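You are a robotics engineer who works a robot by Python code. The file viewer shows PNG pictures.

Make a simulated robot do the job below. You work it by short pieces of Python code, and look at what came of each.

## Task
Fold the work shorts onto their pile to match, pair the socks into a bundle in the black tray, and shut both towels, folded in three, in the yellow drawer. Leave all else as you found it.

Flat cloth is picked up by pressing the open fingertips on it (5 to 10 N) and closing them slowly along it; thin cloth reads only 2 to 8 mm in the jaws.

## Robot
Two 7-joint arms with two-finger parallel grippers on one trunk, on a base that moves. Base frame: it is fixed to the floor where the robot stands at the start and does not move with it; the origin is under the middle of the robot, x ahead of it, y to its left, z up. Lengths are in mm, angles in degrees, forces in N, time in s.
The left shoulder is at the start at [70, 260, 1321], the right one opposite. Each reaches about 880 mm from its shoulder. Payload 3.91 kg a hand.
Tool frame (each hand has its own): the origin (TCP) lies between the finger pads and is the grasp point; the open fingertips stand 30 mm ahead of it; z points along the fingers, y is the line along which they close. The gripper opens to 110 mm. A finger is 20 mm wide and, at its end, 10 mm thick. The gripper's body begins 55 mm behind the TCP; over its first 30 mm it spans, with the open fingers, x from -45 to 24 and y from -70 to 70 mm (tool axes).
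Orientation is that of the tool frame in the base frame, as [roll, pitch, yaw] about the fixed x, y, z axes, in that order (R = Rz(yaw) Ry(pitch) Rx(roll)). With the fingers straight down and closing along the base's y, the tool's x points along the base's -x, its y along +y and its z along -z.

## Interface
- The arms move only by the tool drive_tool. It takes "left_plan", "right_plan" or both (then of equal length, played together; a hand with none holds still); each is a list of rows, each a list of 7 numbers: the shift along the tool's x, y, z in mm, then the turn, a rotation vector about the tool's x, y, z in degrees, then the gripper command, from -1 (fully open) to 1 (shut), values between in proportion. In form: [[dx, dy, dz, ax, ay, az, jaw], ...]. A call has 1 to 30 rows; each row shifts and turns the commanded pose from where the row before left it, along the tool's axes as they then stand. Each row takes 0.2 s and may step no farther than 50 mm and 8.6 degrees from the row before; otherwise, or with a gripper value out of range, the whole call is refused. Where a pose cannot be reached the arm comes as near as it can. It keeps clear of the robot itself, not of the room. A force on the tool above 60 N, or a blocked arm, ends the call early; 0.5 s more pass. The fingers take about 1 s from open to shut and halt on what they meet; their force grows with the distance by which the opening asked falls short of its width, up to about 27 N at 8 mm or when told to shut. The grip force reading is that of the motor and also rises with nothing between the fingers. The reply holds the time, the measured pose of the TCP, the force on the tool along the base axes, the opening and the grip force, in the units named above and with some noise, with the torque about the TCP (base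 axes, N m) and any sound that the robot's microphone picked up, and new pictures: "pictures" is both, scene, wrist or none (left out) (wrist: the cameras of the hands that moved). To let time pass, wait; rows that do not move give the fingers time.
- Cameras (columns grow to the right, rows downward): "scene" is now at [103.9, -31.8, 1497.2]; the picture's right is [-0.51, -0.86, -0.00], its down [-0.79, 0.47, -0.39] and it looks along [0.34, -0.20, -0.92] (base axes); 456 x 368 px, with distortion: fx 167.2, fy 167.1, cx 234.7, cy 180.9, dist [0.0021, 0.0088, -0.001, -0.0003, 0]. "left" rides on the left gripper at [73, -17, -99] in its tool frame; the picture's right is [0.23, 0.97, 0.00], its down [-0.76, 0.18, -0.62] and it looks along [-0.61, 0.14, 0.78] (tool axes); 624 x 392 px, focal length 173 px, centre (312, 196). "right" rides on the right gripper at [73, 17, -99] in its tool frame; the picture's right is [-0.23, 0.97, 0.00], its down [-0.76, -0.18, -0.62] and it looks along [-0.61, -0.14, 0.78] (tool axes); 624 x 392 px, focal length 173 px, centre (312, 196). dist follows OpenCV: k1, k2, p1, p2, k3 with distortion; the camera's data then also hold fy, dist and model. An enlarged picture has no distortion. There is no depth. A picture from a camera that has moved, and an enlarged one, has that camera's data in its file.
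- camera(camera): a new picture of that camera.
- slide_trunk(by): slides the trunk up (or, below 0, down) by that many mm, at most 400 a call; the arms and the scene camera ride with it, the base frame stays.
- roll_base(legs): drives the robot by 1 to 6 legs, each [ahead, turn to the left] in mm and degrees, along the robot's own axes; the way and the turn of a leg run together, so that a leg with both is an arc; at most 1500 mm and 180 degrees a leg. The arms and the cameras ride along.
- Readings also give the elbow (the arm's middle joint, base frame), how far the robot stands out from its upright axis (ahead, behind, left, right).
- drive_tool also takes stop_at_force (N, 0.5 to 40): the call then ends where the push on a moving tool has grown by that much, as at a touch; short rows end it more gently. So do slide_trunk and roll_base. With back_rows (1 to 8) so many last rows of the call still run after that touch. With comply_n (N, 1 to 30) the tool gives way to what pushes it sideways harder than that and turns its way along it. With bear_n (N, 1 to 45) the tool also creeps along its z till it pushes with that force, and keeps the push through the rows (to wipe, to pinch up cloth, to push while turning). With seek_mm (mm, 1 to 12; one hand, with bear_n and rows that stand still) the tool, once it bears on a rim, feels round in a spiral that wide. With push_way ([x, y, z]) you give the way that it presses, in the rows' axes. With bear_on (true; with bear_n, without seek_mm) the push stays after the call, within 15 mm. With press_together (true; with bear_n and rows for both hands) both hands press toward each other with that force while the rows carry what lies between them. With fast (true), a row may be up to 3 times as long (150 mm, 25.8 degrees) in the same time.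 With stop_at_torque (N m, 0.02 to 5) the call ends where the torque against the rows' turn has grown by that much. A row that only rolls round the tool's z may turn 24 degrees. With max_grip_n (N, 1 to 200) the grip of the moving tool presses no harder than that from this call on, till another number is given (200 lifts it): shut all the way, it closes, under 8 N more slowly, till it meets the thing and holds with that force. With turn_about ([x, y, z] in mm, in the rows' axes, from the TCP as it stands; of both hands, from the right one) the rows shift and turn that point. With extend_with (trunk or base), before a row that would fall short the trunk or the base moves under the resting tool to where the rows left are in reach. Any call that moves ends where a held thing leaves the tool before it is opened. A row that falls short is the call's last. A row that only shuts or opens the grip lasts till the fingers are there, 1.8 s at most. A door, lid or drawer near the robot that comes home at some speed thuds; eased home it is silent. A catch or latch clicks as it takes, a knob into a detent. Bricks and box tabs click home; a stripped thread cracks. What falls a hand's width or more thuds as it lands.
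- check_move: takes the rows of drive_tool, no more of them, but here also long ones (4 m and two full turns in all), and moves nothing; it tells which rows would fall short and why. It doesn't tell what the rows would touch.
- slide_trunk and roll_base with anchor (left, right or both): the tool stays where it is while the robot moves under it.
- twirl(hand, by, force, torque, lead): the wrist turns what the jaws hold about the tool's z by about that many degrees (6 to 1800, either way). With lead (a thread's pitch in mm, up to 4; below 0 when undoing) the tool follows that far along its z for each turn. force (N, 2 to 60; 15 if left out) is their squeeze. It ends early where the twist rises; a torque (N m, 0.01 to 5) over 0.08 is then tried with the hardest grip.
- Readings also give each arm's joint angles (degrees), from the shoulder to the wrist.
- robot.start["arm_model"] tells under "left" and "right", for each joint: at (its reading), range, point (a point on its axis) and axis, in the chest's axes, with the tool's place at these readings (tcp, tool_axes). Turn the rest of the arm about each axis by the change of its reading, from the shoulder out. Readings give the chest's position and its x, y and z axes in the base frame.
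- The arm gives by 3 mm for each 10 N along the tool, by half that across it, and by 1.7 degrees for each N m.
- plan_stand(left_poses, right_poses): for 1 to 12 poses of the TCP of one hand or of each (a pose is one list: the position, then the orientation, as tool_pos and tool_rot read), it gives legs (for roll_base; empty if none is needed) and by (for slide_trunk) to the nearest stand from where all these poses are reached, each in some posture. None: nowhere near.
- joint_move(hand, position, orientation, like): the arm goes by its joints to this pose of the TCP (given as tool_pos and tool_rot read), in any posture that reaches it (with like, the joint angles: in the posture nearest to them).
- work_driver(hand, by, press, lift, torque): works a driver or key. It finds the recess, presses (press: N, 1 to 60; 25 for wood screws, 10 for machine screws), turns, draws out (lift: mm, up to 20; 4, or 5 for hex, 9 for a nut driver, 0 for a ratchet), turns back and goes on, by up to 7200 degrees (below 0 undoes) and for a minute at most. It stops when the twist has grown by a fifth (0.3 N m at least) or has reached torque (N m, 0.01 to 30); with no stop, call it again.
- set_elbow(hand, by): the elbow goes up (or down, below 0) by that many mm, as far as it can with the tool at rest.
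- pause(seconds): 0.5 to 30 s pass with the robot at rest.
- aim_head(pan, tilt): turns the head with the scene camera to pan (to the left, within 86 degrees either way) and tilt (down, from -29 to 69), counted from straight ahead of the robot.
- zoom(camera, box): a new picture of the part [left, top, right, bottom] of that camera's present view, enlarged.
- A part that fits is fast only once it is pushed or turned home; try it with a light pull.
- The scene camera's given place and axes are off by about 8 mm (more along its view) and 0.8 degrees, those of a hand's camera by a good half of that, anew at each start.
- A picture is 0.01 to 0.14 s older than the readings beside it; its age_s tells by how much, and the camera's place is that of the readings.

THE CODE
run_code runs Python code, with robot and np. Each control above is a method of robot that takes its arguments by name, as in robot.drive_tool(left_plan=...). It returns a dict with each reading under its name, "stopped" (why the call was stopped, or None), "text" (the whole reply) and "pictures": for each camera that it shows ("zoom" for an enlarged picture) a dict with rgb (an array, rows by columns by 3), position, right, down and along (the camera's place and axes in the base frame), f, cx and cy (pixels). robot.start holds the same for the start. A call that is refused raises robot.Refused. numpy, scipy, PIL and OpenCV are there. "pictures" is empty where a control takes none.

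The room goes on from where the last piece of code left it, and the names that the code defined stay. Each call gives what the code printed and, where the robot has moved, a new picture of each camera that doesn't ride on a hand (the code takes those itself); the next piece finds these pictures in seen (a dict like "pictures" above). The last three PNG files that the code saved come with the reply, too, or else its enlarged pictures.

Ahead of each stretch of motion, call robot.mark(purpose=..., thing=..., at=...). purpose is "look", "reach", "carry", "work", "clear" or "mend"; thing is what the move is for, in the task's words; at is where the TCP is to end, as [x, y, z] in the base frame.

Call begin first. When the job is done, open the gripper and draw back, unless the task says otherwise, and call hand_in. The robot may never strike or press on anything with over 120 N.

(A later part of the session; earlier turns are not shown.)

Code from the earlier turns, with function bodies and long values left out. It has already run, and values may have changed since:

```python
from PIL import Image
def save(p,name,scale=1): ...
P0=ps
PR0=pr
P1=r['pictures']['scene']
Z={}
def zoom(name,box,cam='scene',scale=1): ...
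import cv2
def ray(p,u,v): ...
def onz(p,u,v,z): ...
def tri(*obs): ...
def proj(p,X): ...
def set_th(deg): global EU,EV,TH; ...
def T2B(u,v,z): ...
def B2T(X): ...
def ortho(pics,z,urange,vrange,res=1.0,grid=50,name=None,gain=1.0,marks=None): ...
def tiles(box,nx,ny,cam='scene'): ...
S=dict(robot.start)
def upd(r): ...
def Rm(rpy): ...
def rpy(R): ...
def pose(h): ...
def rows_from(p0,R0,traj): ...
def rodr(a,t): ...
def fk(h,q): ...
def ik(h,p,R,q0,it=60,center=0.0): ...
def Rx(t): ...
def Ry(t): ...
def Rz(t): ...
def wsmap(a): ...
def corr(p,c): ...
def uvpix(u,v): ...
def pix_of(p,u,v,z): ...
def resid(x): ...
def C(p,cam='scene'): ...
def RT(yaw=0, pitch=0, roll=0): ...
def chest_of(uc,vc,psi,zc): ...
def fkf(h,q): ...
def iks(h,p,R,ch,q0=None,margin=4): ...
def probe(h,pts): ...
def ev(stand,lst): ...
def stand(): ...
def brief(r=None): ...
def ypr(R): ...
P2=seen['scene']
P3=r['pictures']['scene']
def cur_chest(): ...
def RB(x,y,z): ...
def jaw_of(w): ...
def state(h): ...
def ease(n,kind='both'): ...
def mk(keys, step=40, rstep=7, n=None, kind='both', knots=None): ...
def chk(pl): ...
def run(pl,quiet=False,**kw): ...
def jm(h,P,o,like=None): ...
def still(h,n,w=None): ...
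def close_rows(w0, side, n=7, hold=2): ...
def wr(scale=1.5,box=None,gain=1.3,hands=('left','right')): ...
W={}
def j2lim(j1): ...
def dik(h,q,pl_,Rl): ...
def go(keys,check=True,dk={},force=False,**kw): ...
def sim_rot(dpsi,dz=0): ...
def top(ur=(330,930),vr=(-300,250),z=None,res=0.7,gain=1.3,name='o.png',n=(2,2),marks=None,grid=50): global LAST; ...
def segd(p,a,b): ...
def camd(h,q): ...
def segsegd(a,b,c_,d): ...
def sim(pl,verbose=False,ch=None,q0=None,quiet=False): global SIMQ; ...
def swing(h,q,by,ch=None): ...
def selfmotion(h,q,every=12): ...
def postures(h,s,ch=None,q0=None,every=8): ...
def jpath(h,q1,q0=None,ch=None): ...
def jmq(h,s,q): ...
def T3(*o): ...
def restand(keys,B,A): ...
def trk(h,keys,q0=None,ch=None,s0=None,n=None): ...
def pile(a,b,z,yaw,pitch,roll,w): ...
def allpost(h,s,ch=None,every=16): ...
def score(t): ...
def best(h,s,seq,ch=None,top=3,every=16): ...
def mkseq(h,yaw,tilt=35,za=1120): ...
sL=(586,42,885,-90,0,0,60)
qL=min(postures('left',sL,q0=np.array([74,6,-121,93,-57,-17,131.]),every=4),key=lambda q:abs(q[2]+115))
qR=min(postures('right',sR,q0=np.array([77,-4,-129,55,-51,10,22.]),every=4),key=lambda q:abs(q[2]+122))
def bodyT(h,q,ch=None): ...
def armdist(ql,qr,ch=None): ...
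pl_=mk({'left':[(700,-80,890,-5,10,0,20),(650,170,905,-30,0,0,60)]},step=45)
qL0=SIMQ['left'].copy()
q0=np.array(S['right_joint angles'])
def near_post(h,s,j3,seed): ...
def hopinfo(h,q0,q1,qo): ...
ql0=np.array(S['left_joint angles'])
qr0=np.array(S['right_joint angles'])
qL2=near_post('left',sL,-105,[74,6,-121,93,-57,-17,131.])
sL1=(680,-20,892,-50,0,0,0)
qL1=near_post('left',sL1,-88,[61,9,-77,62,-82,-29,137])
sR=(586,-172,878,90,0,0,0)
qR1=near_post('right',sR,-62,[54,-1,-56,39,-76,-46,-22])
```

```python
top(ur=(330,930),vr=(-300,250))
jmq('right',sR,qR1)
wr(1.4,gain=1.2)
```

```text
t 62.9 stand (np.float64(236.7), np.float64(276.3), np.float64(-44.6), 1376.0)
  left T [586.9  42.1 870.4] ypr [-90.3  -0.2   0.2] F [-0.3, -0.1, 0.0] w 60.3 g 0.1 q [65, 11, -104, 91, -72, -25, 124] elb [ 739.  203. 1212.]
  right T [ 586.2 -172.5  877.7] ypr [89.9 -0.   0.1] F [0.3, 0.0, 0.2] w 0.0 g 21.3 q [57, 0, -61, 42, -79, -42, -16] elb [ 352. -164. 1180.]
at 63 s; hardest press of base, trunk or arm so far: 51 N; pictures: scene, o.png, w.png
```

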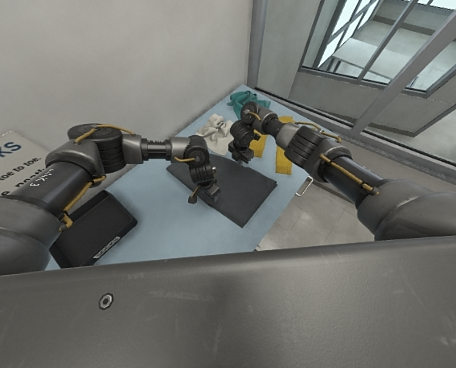

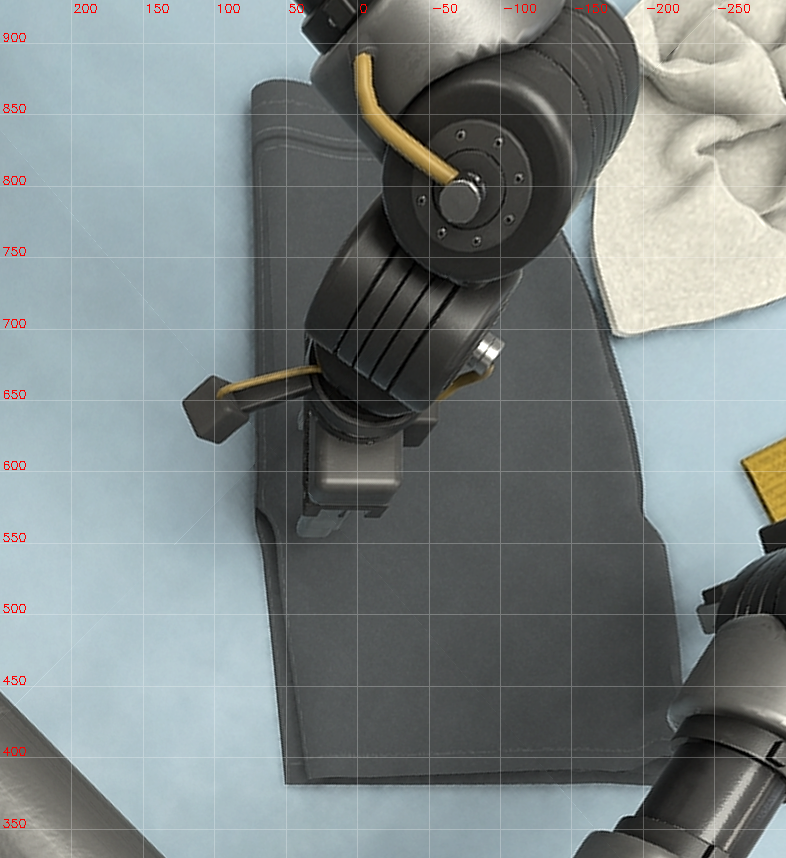

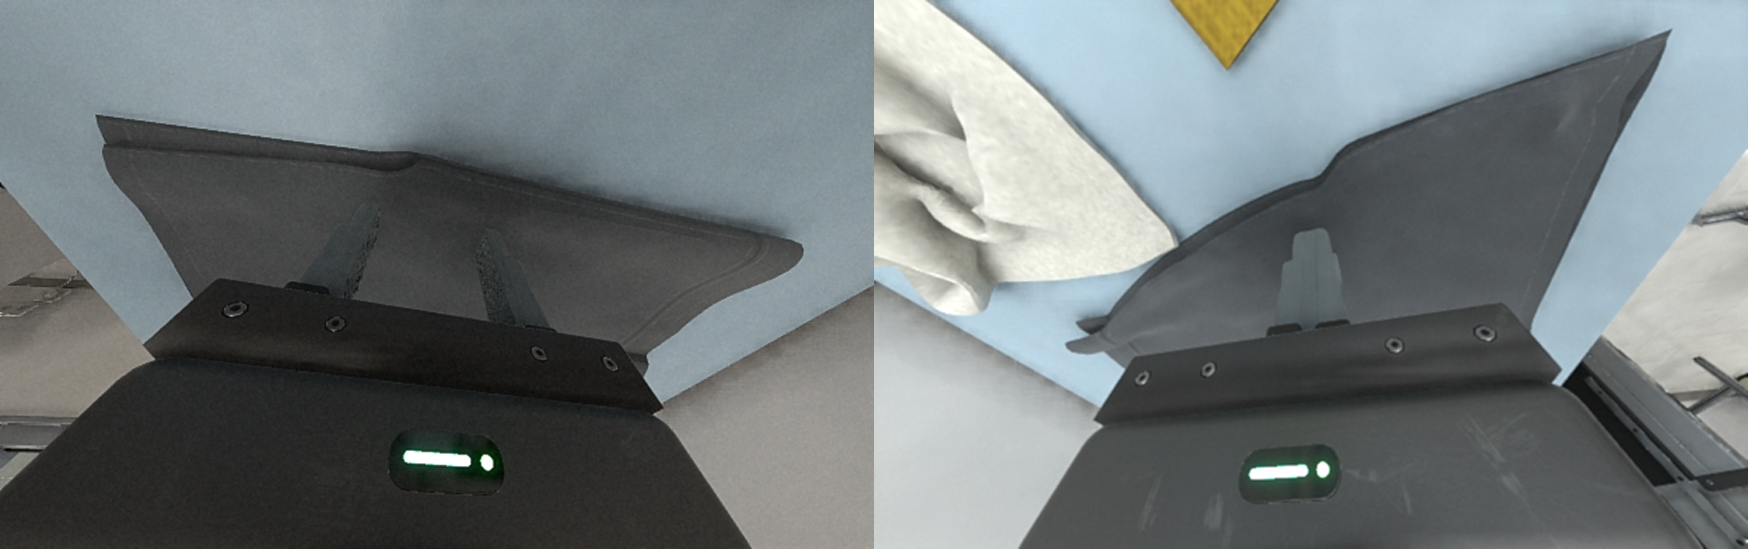

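```python
p=zoom('zb',[480,60,624,392],cam='right',scale=2.5); print(p['rgb'].shape)
pr_=C(W['right'],'right')
for px in ((1700,216),(1745,212),(1697,358),(1745,392),(1680,402)):
    u_,v_=(px[0]-874)/1.4,px[1]/1.4; print(px,B2T(onz(pr_,u_,v_,0)).round())
print('other table foot',B2T(onz(C(Z['other']),918/2.2,700/2.2,0)).round(),B2T(onz(C(Z['other']),738/2.2,582/2.2,0)).round(),B2T(onz(C(Z['other']),0,680/2.2,800)).round())
```

```text
(392, 624, 3)
(1700, 216) [-964.  580.    0.]
(1745, 212) [-1138.   603.     0.]
(1697, 358) [-1736.  1869.     0.]
(1745, 392) [-2491.  2561.     0.]
(1680, 402) [-2085.  2649.     0.]
other table foot [ 913. 1808.    0.] [ 914. 2385.    0.] [ 198. 1803.  800.]
at 63 s; hardest press of base, trunk or arm so far: 51 N; pictures: zb.png
```

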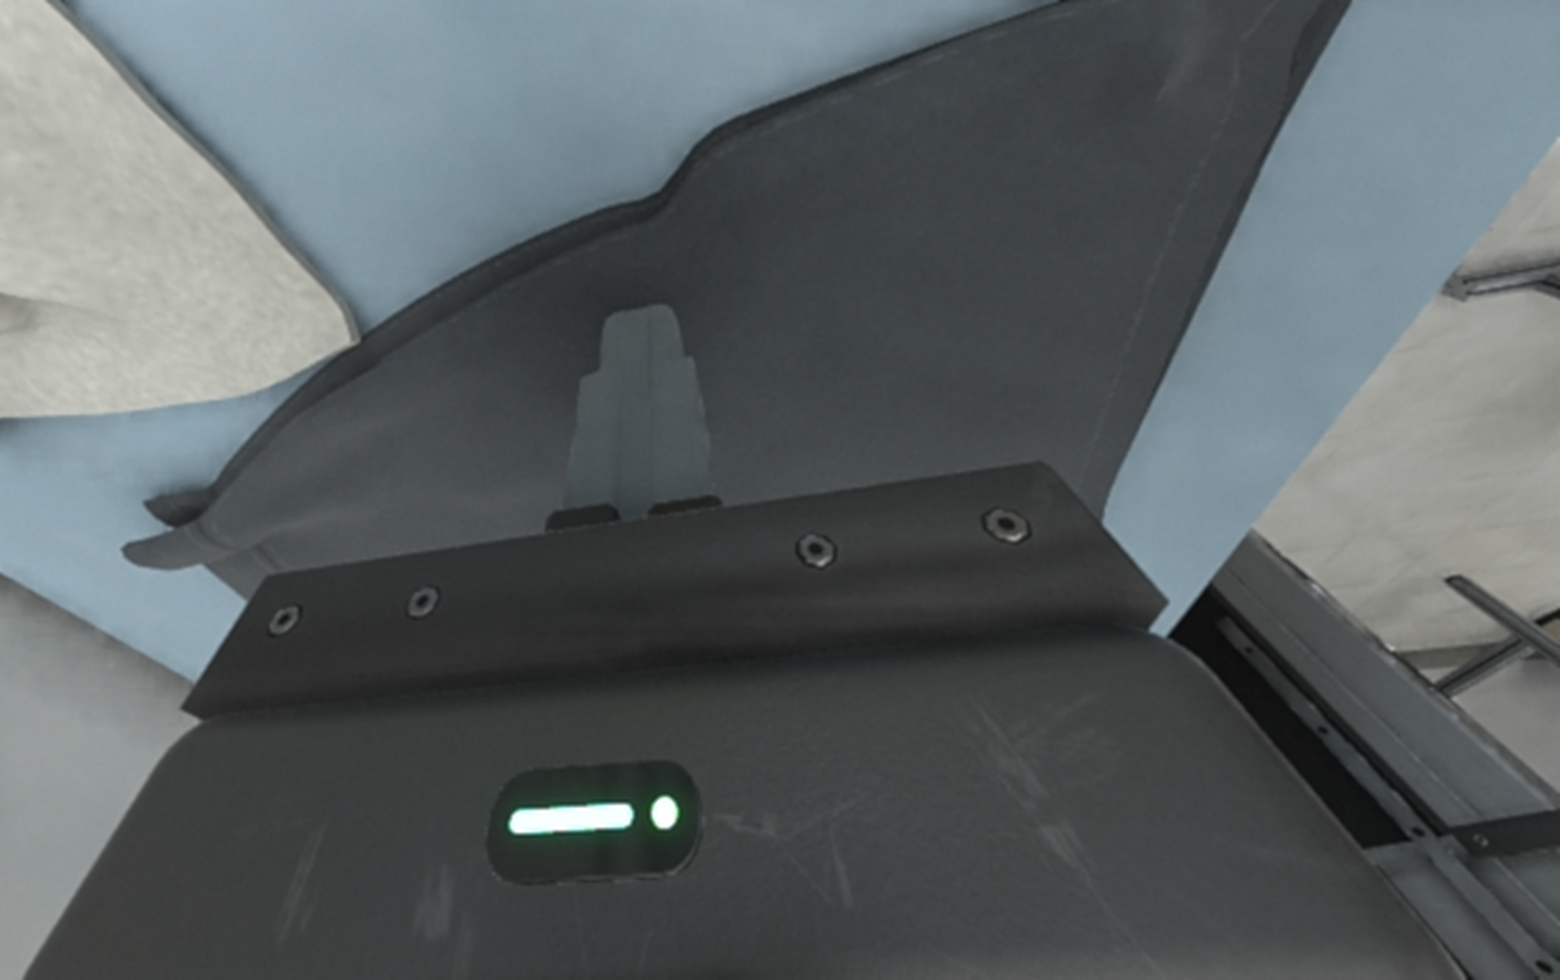

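```python
r=go({'left':[(587,42,858,-90,0,0,60),(587,42,841,-90,0,0,60)],'right':[(587,-170,862,90,0,0,50),(587,-170,841,90,0,0,60)]},step=10,n=5)
def pinch(hs,w0,side,force=8,n=None,pre=5):
    n=n or max(5,int(round(w0/6.5)))
    pl={h+'_plan':still(h,pre,w0)+close_rows(w0,side[h] if isinstance(side,dict) else side,n,hold=3) for h in hs}
    return run(pl,bear_n=force)
if r and not r['stopped']:
    r=pinch(('left','right'),60,0,force=9)
    wr(1.3,[170,40,454,250])
```

```text
5 rows: every row is in reach
  sim left chest margin 29.5 cam 190 err 0 qmin [63, 10, -106, 86, -71, -25, 120] qmax [65, 11, -105, 91, -67, -25, 124] elbow zmin 1195 vmin 203
  sim right chest margin 16.2 cam 151 err 0 qmin [55, -2, -64, 34, -78, -42, -24] qmax [56, 0, -62, 41, -70, -40, -17] elbow zmin 1171 vmin -163
  arm-arm axis distance 205
t 64.4 stand (np.float64(236.8), np.float64(276.2), np.float64(-44.6), 1376.0)
  left T [586.8  42.3 841. ] ypr [-89.8   0.1  -0.1] F [-0.2, -0.3, 0.2] w 60.3 g 0.1 q [62, 10, -105, 86, -67, -26, 120] elb [ 732.  208. 1194.]
  right T [ 586.4 -169.6  841.2] ypr [90.  -0.3 -0.1] F [0.3, 0.0, 0.2] w 59.7 g 0.1 q [55, -2, -64, 35, -70, -40, -23] elb [ 355. -151. 1170.]
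  * left_mean force [-0.12, 0.1, 8.0]
  * right_mean force [0.02, -0.23, 8.08]
t 69.8 stand (np.float64(236.7), np.float64(276.3), np.float64(-44.6), 1376.0)
  left T [585.9  41.6 835. ] ypr [-90.    0.1   0.2] F [-0.9, -0.8, 6.8] w 8.1 g 24.3 q [62, 10, -106, 85, -67, -26, 118] elb [ 727.  207. 1190.]
  right T [ 587.4 -168.5  835.1] ypr [90.3  0.1 -0.3] F [0.2, -0.4, 9.4] w 8.7 g 24.0 q [55, -3, -64, 32, -68, -39, -26] elb [ 359. -145. 1170.]
at 70 s; hardest press of base, trunk or arm so far: 51 N; pictures: scene, w.png
```

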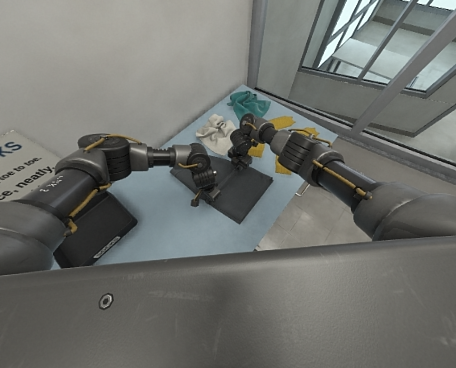

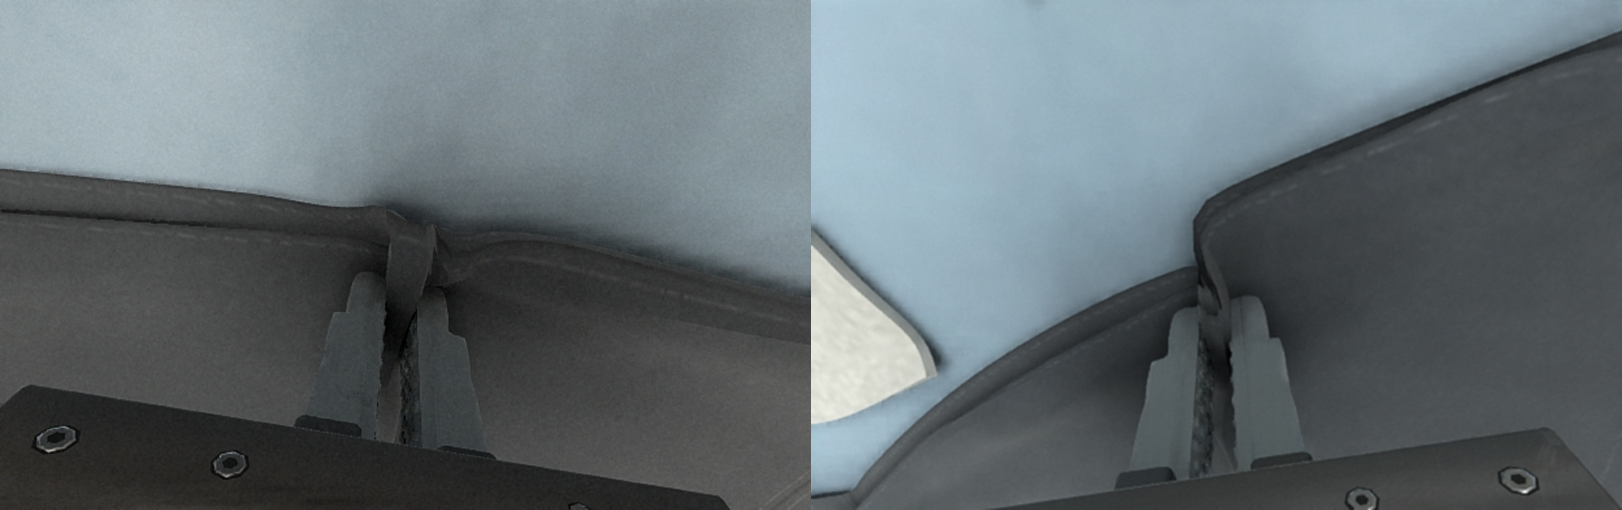

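```python
HD=105.3
def pair(u,v,z,ang,tilt,w,hd=None,yl=-90,yr=90):
    hd=HD if hd is None else hd; a=np.radians(ang); e=np.array([-np.sin(a),np.cos(a)])*hd
    return {'left':(u+e[0],v+e[1],z,yl+ang,0,-np.sign(yl)*tilt,w),'right':(u-e[0],v-e[1],z,yr+ang,0,-np.sign(yr)*tilt,w)}
def pk(*ps): return {h:[p[h] for p in ps] for h in ('left','right')}
robot.mark(purpose="carry",thing="work shorts onto their pile",at=T2B(385,610,862).tolist())
full=pk(pair(587,-63,880,0,0,0),pair(595,-60,960,-8,12,0),pair(608,-54,1030,-26,26,0),pair(620,-47,1072,-44.6,35,0))
pl_=mk(full,step=25); a=chk(pl_); b=sim(pl_)
if a and b:
    r=go({h:k[:2] for h,k in full.items()},step=25,check=False); wr(1.4,gain=1.3)
```

```text
13 rows: every row is in reach
  sim left chest margin 27.3 cam 186 err 0 qmin [63, 5, -118, 86, -82, -42, 111] qmax [96, 15, -103, 124, -68, -24, 139] elbow zmin 1195 vmin 153
  sim right chest margin 16.1 cam 150 err 0 qmin [55, -2, -113, 34, -82, -42, -24] qmax [94, 18, -61, 116, -70, -33, 116] elbow zmin 1173 vmin -263
  arm-arm axis distance 171
t 72.1 stand (np.float64(236.7), np.float64(276.3), np.float64(-44.6), 1374.7)
  left T [610.4  44.2 956.1] ypr [-97.9  -0.3  11.8] F [-0.4, 0.3, -0.9] w 7.8 g 24.1 q [86, 4, -120, 107, -72, -20, 141] elb [ 736.  148. 1330.]
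  right T [ 580.7 -165.1  955.6] ypr [ 81.7  -0.2 -11.6] F [0.3, 0.3, -0.8] w 8.4 g 23.0 q [62, 12, -71, 77, -83, -34, 18] elb [ 304. -228. 1204.]
at 72 s; hardest press of base, trunk or arm so far: 51 N; pictures: scene, w.png
```

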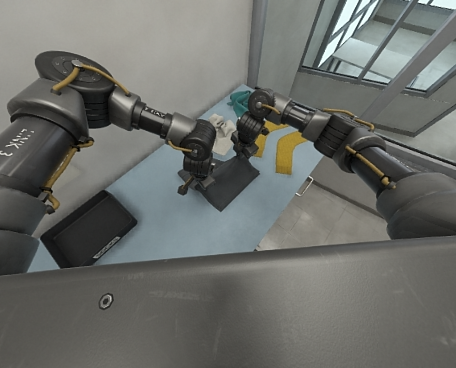

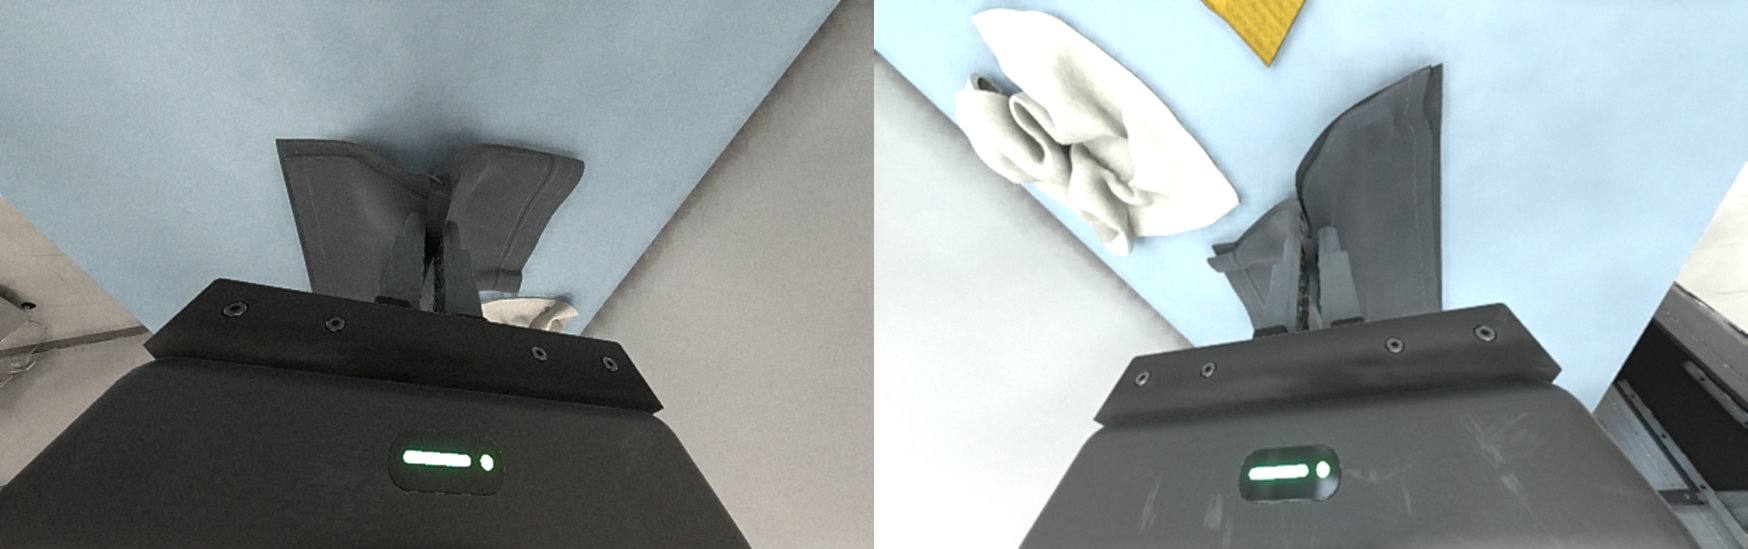

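```python
r=go({h:k[2:] for h,k in full.items()},step=22,rstep=6)
if r and not r['stopped']:
    r=upd(robot.slide_trunk(by=50)); brief(r); wr(1.4,gain=1.3)
```

```text
9 rows: every row is in reach
  sim left chest margin 25.1 cam 187 err 0 qmin [87, 3, -123, 108, -78, -41, 113] qmax [100, 13, -120, 125, -73, -21, 141] elbow zmin 1337 vmin 142
  sim right chest margin 25.2 cam 161 err 0 qmin [62, 3, -113, 80, -82, -41, 21] qmax [95, 18, -71, 117, -82, -35, 117] elbow zmin 1207 vmin -266
  arm-arm axis distance 169
t 74.4 stand (np.float64(236.7), np.float64(276.3), np.float64(-44.6), 1375.9)
  left T [ 693.4   28.7 1071.8] ypr [-1.347e+02  1.000e-01  3.540e+01] F [0.0, 0.0, -1.0] w 7.2 g 21.9 q [102, 11, -126, 125, -68, -42, 113] elb [ 768.  187. 1437.]
  right T [ 545.5 -122.3 1072.6] ypr [ 45.4   0.2 -35. ] F [0.8, 0.5, -0.8] w 8.1 g 22.0 q [94, 4, -112, 117, -83, -38, 116] elb [ 375. -221. 1390.]
t 75.9 stand (np.float64(236.8), np.float64(276.2), np.float64(-44.6), 1423.3)
  left T [ 694.2   27.8 1121.5] ypr [-134.5    0.2   35.2] F [0.0, 0.1, -1.0] w 7.2 g 21.8 q [102, 12, -126, 125, -68, -41, 113] elb [ 768.  189. 1487.]
  right T [ 545.9 -122.6 1121. ] ypr [ 45.4   0.4 -34.8] F [0.8, 0.2, -0.8] w 8.1 g 21.6 q [94, 4, -112, 117, -84, -38, 116] elb [ 374. -220. 1438.]
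at 77 s; hardest press of base, trunk or arm so far: 51 N; pictures: scene, w.png
```

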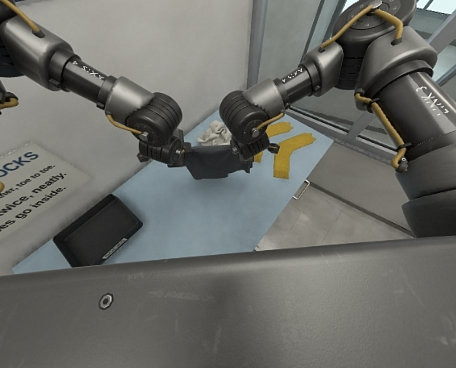

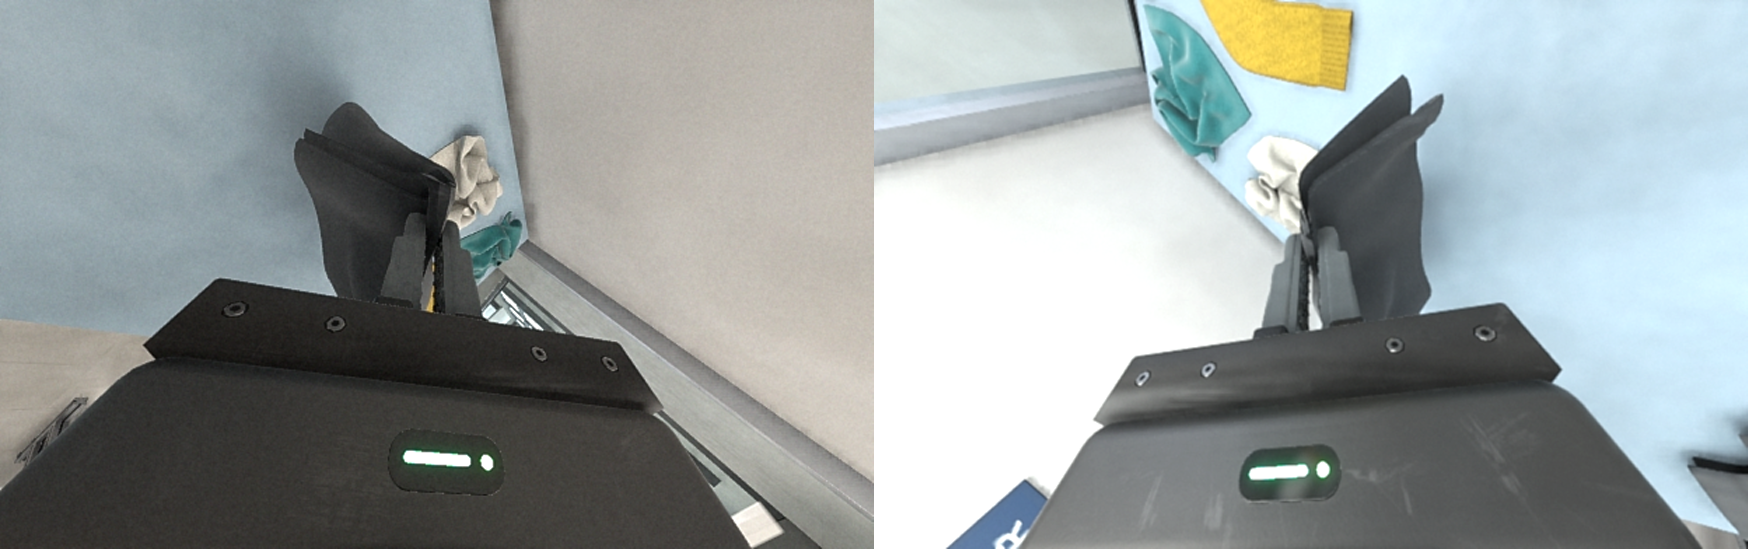

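```python
r=upd(robot.roll_base(legs=[[-420,0],[0,39]])); brief(r); wr(1.4,gain=1.3)
top(ur=(300,800),vr=(300,850),z=825)
```

```text
t 83.3 stand (np.float64(-67.2), np.float64(576.9), np.float64(-6.0), 1423.3)
  left T [ 449.4  668.5 1122.2] ypr [-95.5   0.1  35.1] F [0.2, -0.3, -1.3] w 7.2 g 22.2 q [103, 11, -126, 125, -69, -41, 114] elb [ 406.  840. 1487.]
  right T [ 428.   458.2 1121.4] ypr [ 84.1   0.4 -35.3] F [0.5, 0.5, -0.7] w 8.1 g 21.5 q [94, 4, -112, 117, -84, -39, 117] elb [ 356.  276. 1438.]
at 85 s; hardest press of base, trunk or arm so far: 51 N; pictures: scene, w.png, o.png
```

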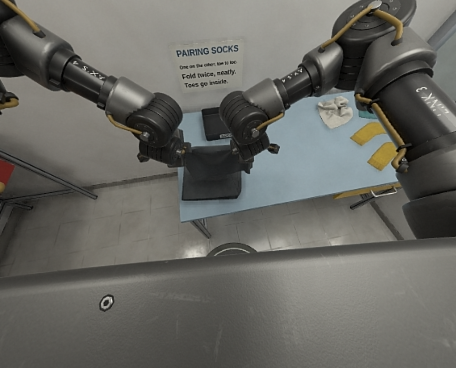

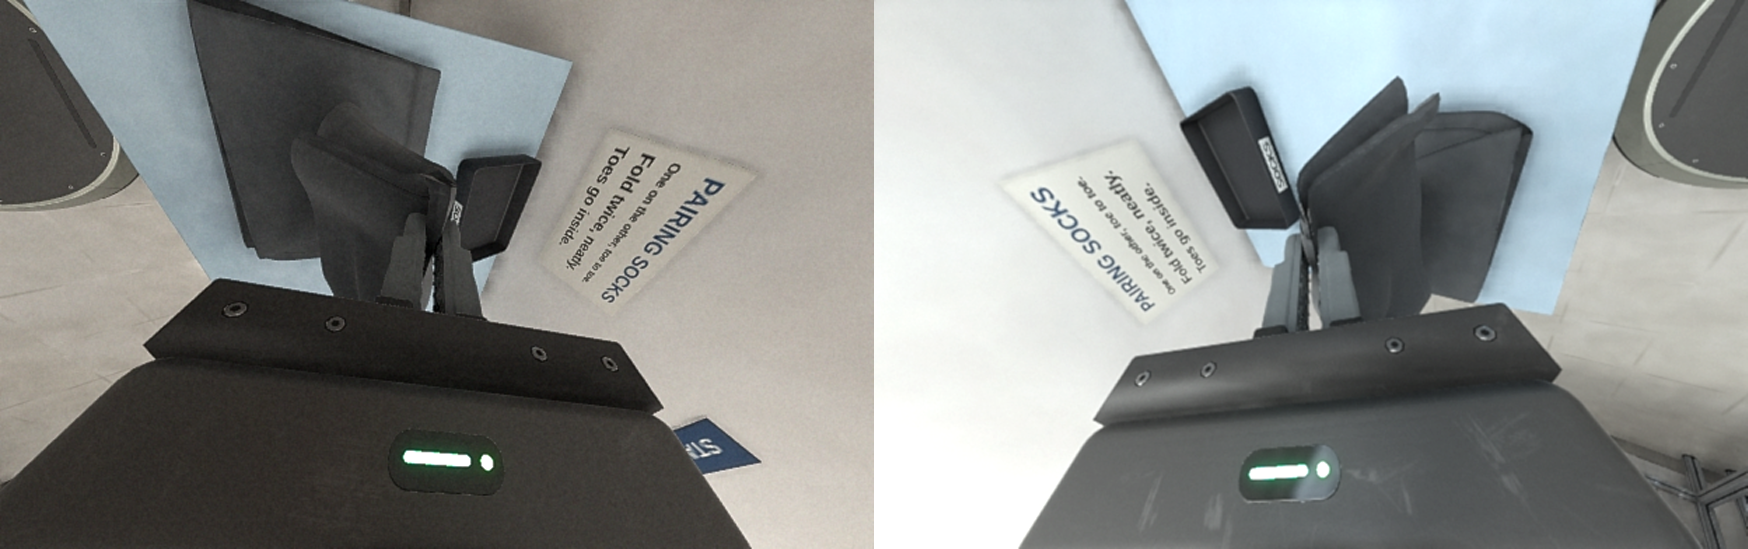

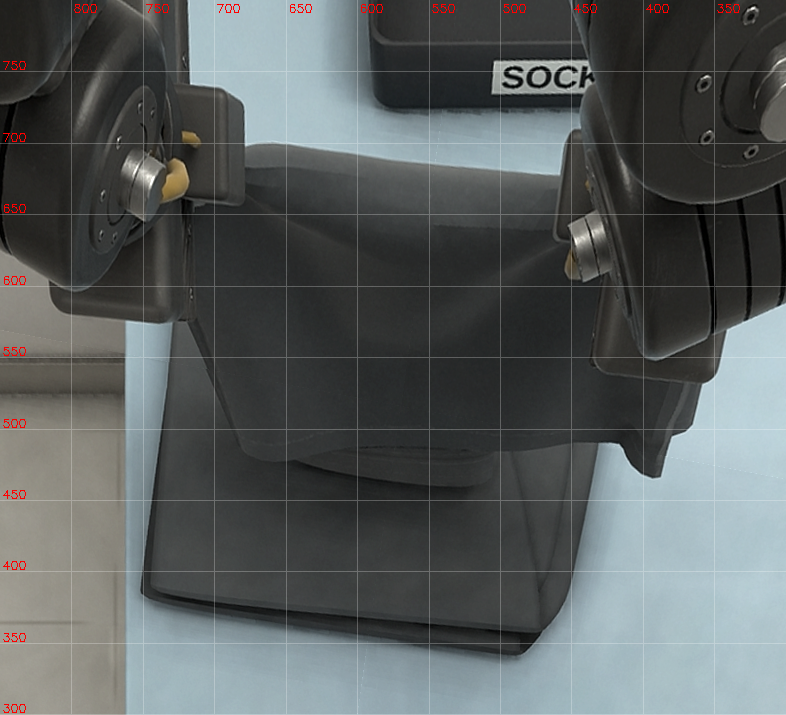

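```python
PA=np.radians(-6.0); pu=np.array([np.cos(PA),np.sin(PA)]); pv=np.array([-np.sin(PA),np.cos(PA)]); PO=np.array([390,746.])
def ptip(a,ztip,tilt,w,b=-137):
    t=np.radians(tilt); p=PO+pu*(a-30*np.sin(t))+pv*b; return pair(p[0],p[1],ztip+30*np.cos(t),-6.0,tilt,w)
k1=pk(ptip(200,1100,35,0),ptip(305,1097,35,0))
k2=pk(ptip(283,1075,35,0),ptip(150,955,38,0),ptip(60,872,43,0),ptip(22,843,45,0))
pl_=mk({h:k1[h]+k2[h] for h in k1},step=25); a=chk(pl_); b=sim(pl_)
if a and b:
    r=go(k1,step=25,check=False)
    r=go(k2,step=22,check=False)
    wr(1.4,gain=1.4); top(ur=(300,800),vr=(300,850),z=830,gain=1.6)
```

```text
31 rows: every row is in reach
  sim left chest margin 34.7 cam 122 err 0 qmin [60, 13, -146, 77, -68, -73, 22] qmax [103, 23, -123, 124, 30, -17, 111] elbow zmin 1220 vmin 847
  sim right chest margin 14.0 cam 164 err 0 qmin [58, -5, -129, 58, -82, -73, 62] qmax [94, 4, -109, 115, -53, -19, 115] elbow zmin 1210 vmin 276
  arm-arm axis distance 174
t 88.8 stand (np.float64(-67.2), np.float64(576.9), np.float64(-6.0), 1423.2)
  left T [ 673.9  685.9 1121.6] ypr [-96.2  -0.   34.9] F [-0.2, -0.3, -1.1] w 7.2 g 21.6 q [97, 17, -123, 76, -44, -17, 60] elb [ 409.  877. 1451.]
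  right T [ 650.9  476.5 1121.8] ypr [ 83.9   0.1 -35. ] F [0.3, 0.6, -0.7] w 8.1 g 21.4 q [92, -4, -116, 59, -53, -17, 65] elb [ 358.  323. 1425.]
t 93.1 stand (np.float64(-67.1), np.float64(576.8), np.float64(-6.0), 1423.2)
  left T [388.8 713.2 866.2] ypr [-95.4   0.6  45.6] F [2.6, -0.2, 6.3] w 7.5 g 22.9 q [61, 20, -148, 100, 30, -74, 25] elb [ 347.  908. 1225.]
  right T [364.7 503.8 864.9] ypr [ 84.4  -0.3 -45.2] F [1.2, 1.0, 2.2] w 8.1 g 21.9 q [59, -5, -130, 84, -54, -73, 94] elb [ 293.  338. 1212.]
at 93 s; hardest press of base, trunk or arm so far: 51 N; pictures: scene, w.png, o.png
```

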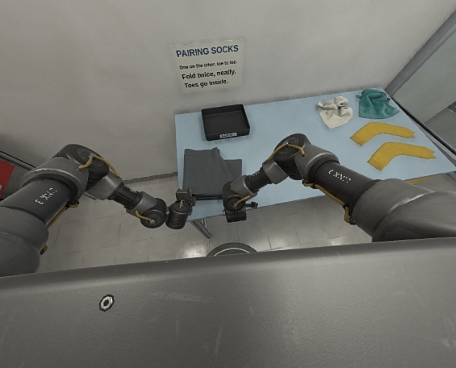

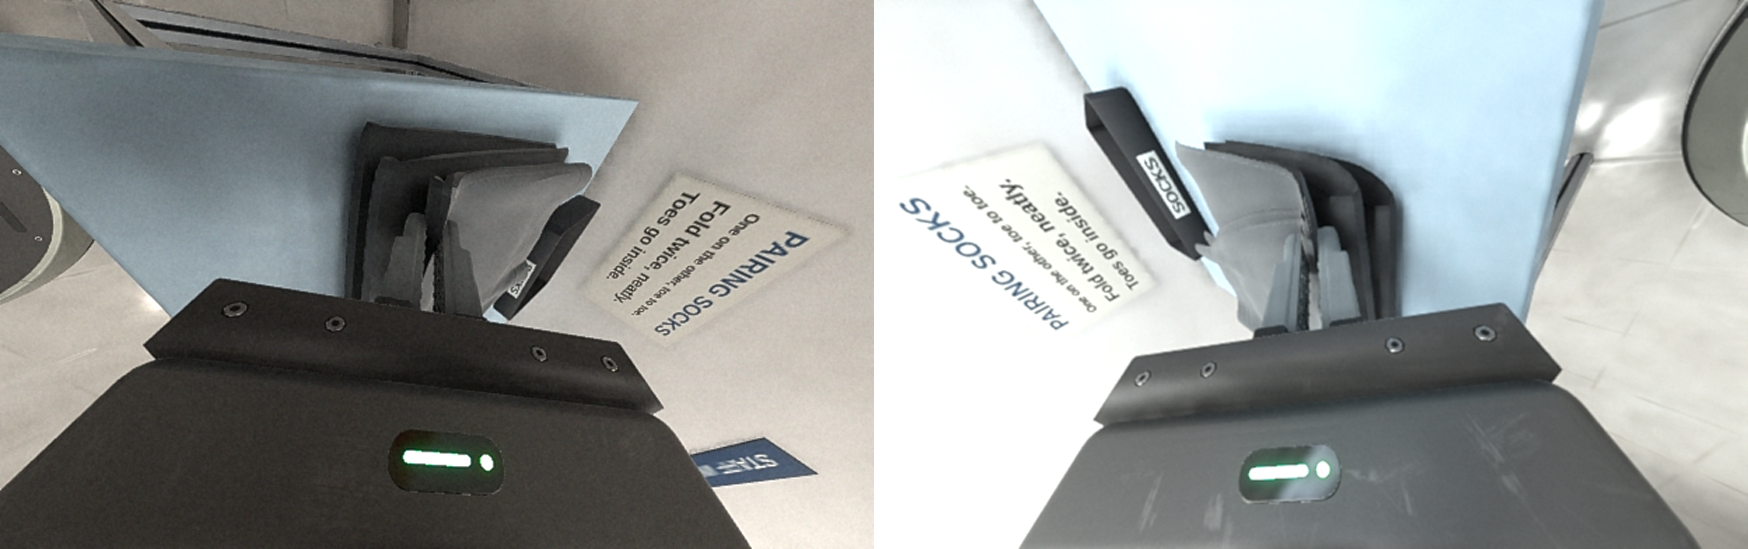

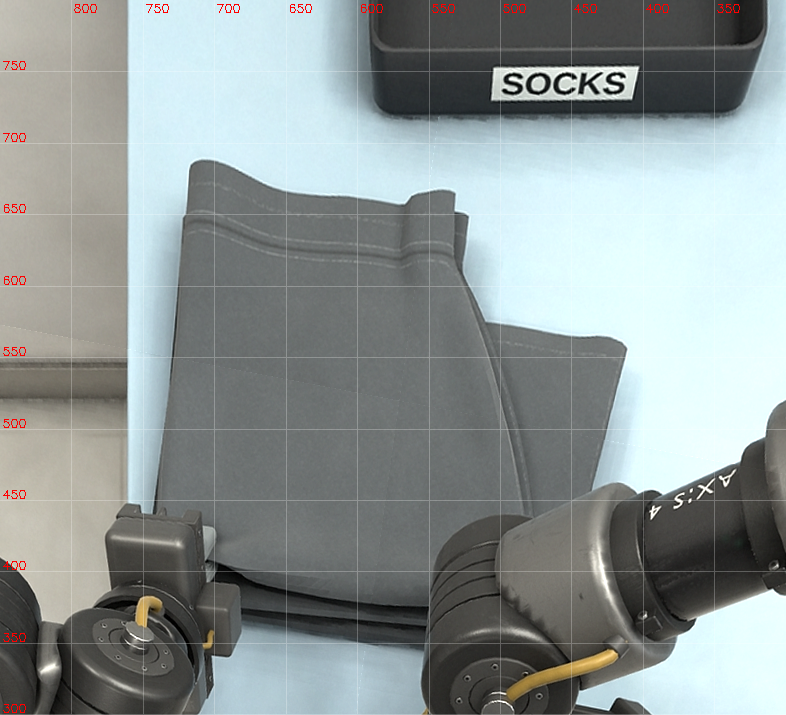

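```python
robot.mark(purpose="clear",thing="work shorts on their pile",at=T2B(310,610,920).tolist())
k=pk(ptip(14,848,45,0),ptip(14,854,45,24),ptip(12,858,45,30),ptip(-28,858,45,30),ptip(-55,890,42,40))
pl_=mk(k,step=14,n=12,knots=[0,2,4,5.5,9,12],kind='lin')
if chk(pl_) and sim(pl_):
    r=run(pl_); wr(1.4,gain=1.4); top(ur=(300,800),vr=(300,850),z=848,gain=1.6)
```

```text
14 rows: left hand would fall short: row 12 (row 12: joint 3, 5 at its end (1 is at the shoulder); short by 12.0 mm and 0.0 degrees; another posture of the arm reaches the last pose; with extend_with the robot looks for a place from which the rows are in reach)
at 93 s; hardest press of base, trunk or arm so far: 51 N; pictures: scene
```

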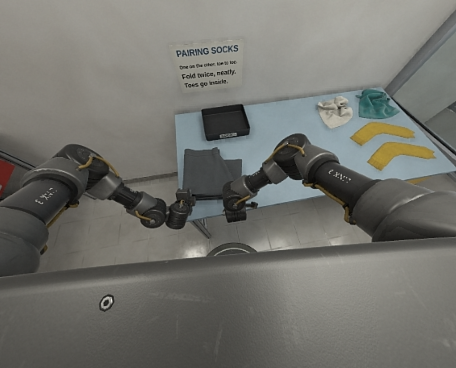

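```python
for t1,t2 in ((40,30),(36,25),(32,20)):
    k=pk(ptip(14,848,45,0),ptip(14,854,44,24),ptip(12,857,43,30),ptip(-26,857,t1,30),ptip(-45,890,t2,40))
    pl_=mk(k,step=14,n=12,knots=[0,2,4,5.5,9,12],kind='lin')
    if chk(pl_) and sim(pl_):
        r=run(pl_); wr(1.4,gain=1.4); top(ur=(300,800),vr=(300,850),z=848,gain=1.6); break
```

```text
13 rows: every row is in reach
  sim left chest margin 40.3 cam 108 err 0 qmin [26, 22, -146, 100, -6, -78, -1] qmax [58, 40, -81, 119, 39, -74, 15] elbow zmin 1146 vmin 919
  sim right chest margin 13.7 cam 109 err 0 qmin [22, -5, -129, 85, -82, -94, 54] qmax [58, 7, -61, 100, -55, -74, 99] elbow zmin 1078 vmin 273
  arm-arm axis distance 208
t 96.5 stand (np.float64(-67.2), np.float64(576.9), np.float64(-6.0), 1423.5)
  left T [326.5 721.8 914.1] ypr [-96.5  -0.3  29.3] F [0.1, -0.1, 0.4] w 40.2 g 0.0 q [24, 39, -78, 118, -16, -79, 5] elb [ 190. 1030. 1143.]
  right T [305.7 512.2 916.2] ypr [ 83.7   0.2 -29.5] F [0.4, 0.1, 0.2] w 39.9 g 0.0 q [21, 6, -60, 100, -84, -94, 54] elb [ 129.  282. 1076.]
at 97 s; hardest press of base, trunk or arm so far: 51 N; pictures: scene, w.png, o.png
```

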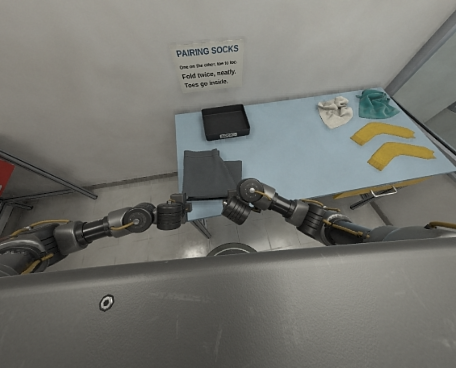

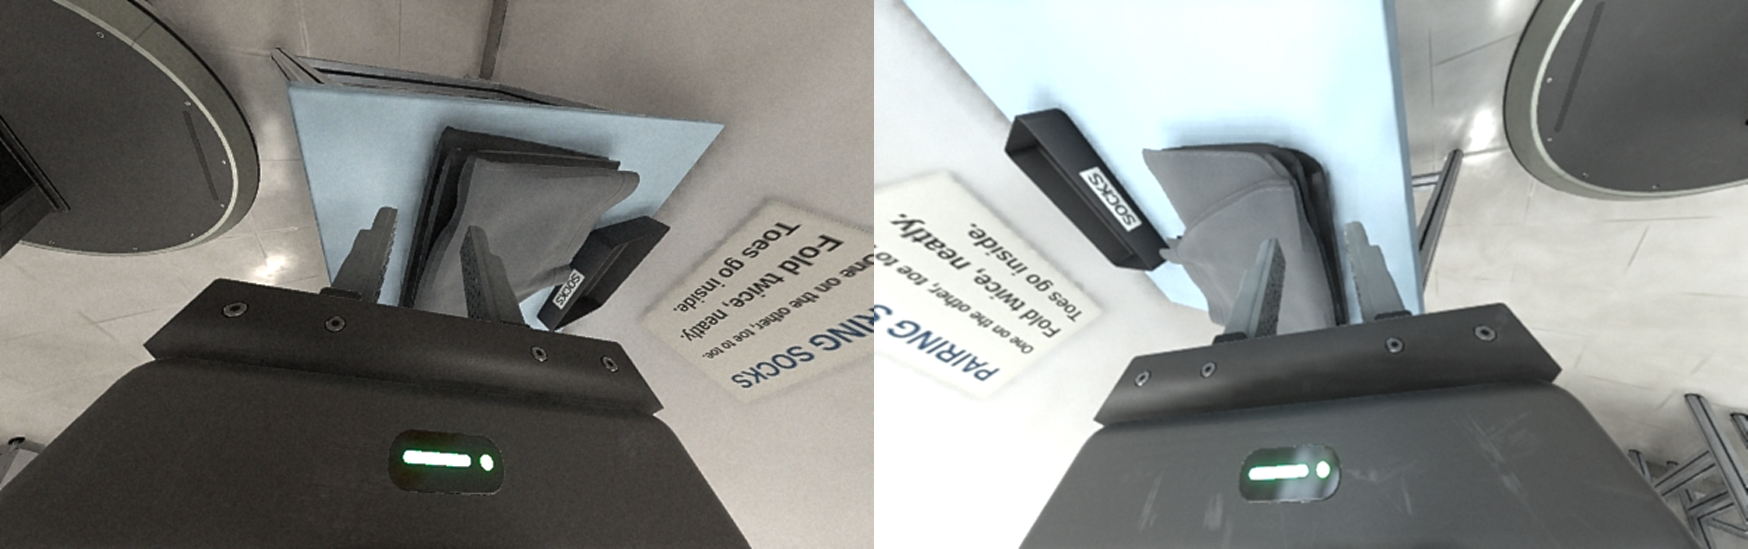

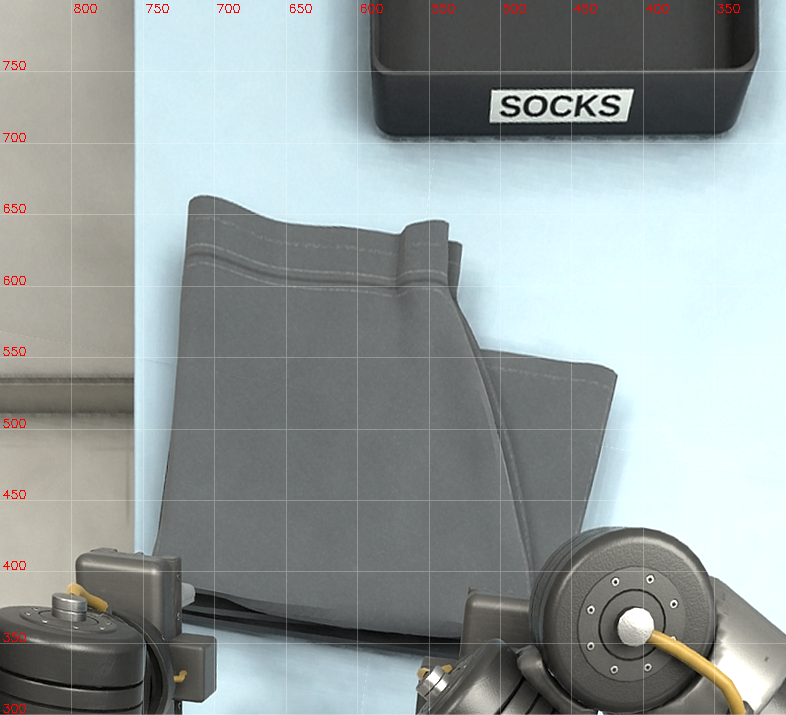

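```python
P4=robot.camera(camera='scene')['pictures']['scene']
p=zoom('wall',[340,60,456,230],scale=2.2)
def drawlines(p,segs,name,scale=3,gain=1.0):
    im=cv2.resize(np.clip(np.asarray(p['rgb']).astype(float)*gain,0,255).astype(np.uint8),None,fx=scale,fy=scale,interpolation=cv2.INTER_CUBIC)
    for a,b,col in segs:
        X=[T2B(*(np.array(a)+(np.array(b)-np.array(a))*t)) for t in np.linspace(0,1,20)]; uv,d=proj(p,X); uv=(uv*scale)[d>0].astype(np.int32)
        cv2.polylines(im,[uv],False,col,1)
    Image.fromarray(im).save(name); return im
cp0,cp1,cp2=C(P0),C(P1),C(P2)
print('sill far end',T3((cp0,692/3,183/3),(cp1,1150/3,461/3),(C(P3),1238/3,668/3)))
for px in ((200,0),(330,150),(520,330)): print(B2T(onz(C(PR0,'right'),px[0]/2,px[1]/2,0)).round())
for z in (700,800,900): print(z,B2T(onz(cp1,1150/3,461/3,z)).round(),B2T(onz(cp1,1350/3,745/3,z)).round(),B2T(onz(C(PR0,'right'),0,388/2,z)).round())
```

```text
sill far end (array([ 986. , -853.8,  715.3]), [2.8, 2.5, 2.2])
[ -382. -1020.     0.]
[ -121. -1011.     0.]
[ 443. -899.    0.]
700 [1005. -870.  700.] [ 433. -947.  700.] [   43. -1009.   700.]
800 [ 897. -762.  800.] [ 396. -830.  800.] [  74. -770.  800.]
900 [ 789. -654.  900.] [ 359. -713.  900.] [ 104. -531.  900.]
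at 97 s; hardest press of base, trunk or arm so far: 51 N; pictures: wall.png
```

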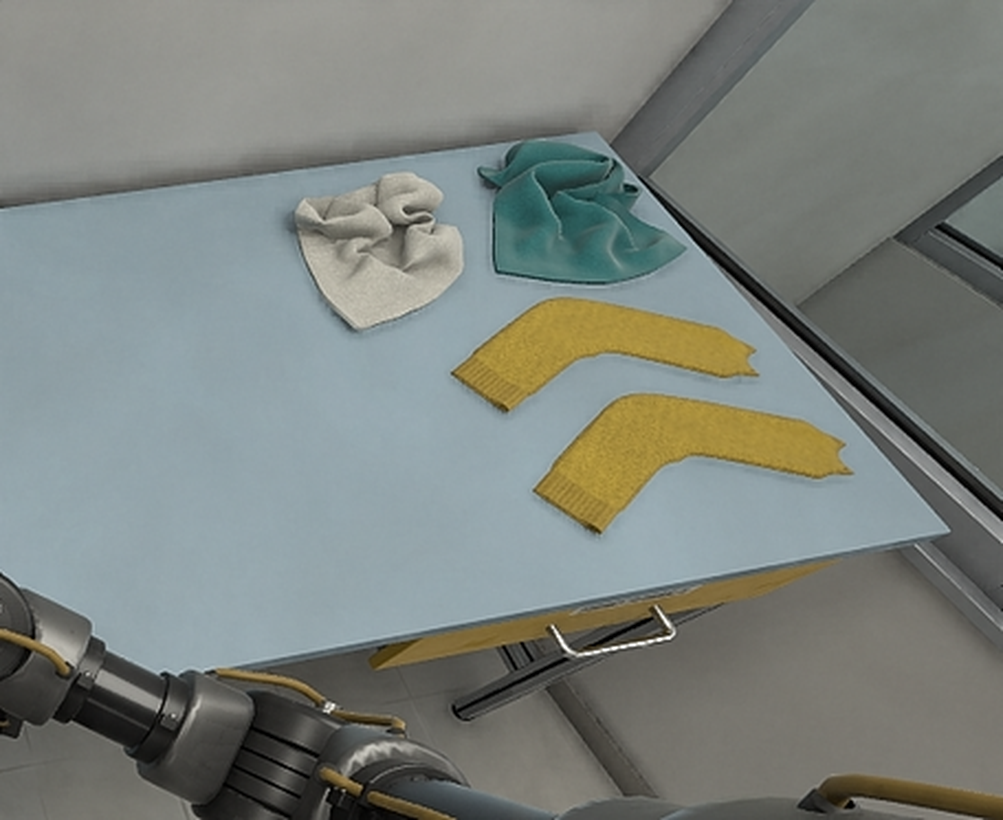

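```python
B1=(170,-290,-28,1423); B2=(170,-290,-55,1423); ch1=chest_of(*B1)
seqL=[(586,-320,835,24,0,0,44),(560,-325,900,25,0,0,0),(450,-328,890,26,0,0,0),(410,-330,838,27,0,0,0)]
seqL2=restand([(410,-330,838,27,0,0,0),(425,-360,900,22,0,-5,0),(450,-480,950,2,0,0,0),(410,-630,860,-23,0,5,0),(385,-690,850,-23,0,0,0),(440,-585,900,-23,0,0,0),(440,-585,845,-23,0,0,0),(460,-560,990,-23,0,0,0)],B2,B1)
seqR=[(575,-612,835,-27,0,0,44),(550,-616,900,-26,0,0,0),(460,-620,890,-24,0,0,0),(421,-622,838,-23,0,0,0),(400,-640,900,-23,0,0,0)]
for fl in (0,180):
    f=lambda S_:[tuple(k[:3])+(k[3]-fl,k[4]*(1 if fl==0 else -1),k[5]*(1 if fl==0 else -1),k[6]) for k in S_]
    best('left',f([(586,-320,870,24,0,0,44)])[0],f(seqL+seqL2),ch=ch1,top=4); best('right',f([(575,-612,870,-27,0,0,44)])[0],f(seqR),ch=ch1,top=4)
print(S['left_joint angles'],S['right_joint angles'])
```

```text
left 24 [42, 25, -77, 94, -81, -43, -158] (3.4, 151, 0, 2, [76, 11, -108, 108, -75, -20, -141])
    left 24 [49, 26, -88, 95, -74, -38, -155] (3.4, 151, 0, 2, [76, 11, -108, 108, -75, -20, -141])
    left 24 [55, 25, -100, 96, -67, -34, -151] (3.4, 151, 0, 2, [76, 11, -108, 108, -75, -20, -141])
    left 24 [62, 23, -111, 97, -60, -30, -147] (3.4, 151, 0, 2, [76, 11, -108, 108, -75, -20, -141])
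    right -27 [58, 8, -90, 59, -69, -25, 136] (23.3, 192, 0, 7, [51, 31, -90, 105, -77, -37, 154])
    right -27 [62, 7, -101, 61, -64, -18, 142] (23.0, 191, 0, 15, [59, 31, -102, 106, -69, -33, 157])
    right -27 [66, 6, -111, 63, -59, -11, 148] (22.3, 189, 0, 12, [66, 28, -114, 107, -61, -30, 160])
    right -27 [70, 3, -122, 65, -52, -5, 155] (20.9, 186, 0, 8, [73, 25, -126, 107, -52, -27, 164])
    left -156 [42, 25, -77, 94, -81, -43, 22] (3.6, 152, 0, 2, [75, 11, -106, 108, -76, -20, 39])
    left -156 [49, 26, -89, 95, -74, -38, 25] (3.6, 158, 0, 2, [75, 11, -106, 108, -76, -20, 39])
    left -156 [55, 25, -100, 96, -67, -34, 29] (3.6, 159, 0, 2, [75, 11, -106, 108, -76, -20, 39])
    left -156 [62, 23, -111, 97, -60, -30, 33] (3.6, 165, 0, 2, [75, 11, -106, 108, -76, -20, 39])
    right -207 [73, 2, -127, 66, -49, -2, -22] (20.0, 166, 0, 15, [76, 22, -132, 108, -47, -26, -14])
    right -207 [69, 5, -117, 64, -55, -8, -28] (21.6, 164, 0, 25, [70, 26, -120, 107, -56, -28, -18])
    right -207 [64, 6, -106, 62, -61, -14, -35] (22.7, 161, 0, 19, [63, 30, -109, 106, -65, -31, -21])
    right -207 [60, 7, -96, 60, -66, -21, -41] (23.2, 158, 0, 11, [55, 31, -96, 105, -73, -35, -25])
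[24.5, 39.4, -77.5, 118.4, -15.7, -78.6, 5.3] [21.3, 6.2, -59.7, 100.0, -83.7, -94.0, 53.7]
at 97 s; hardest press of base, trunk or arm so far: 51 N; pictures: none, as the robot has not moved
```

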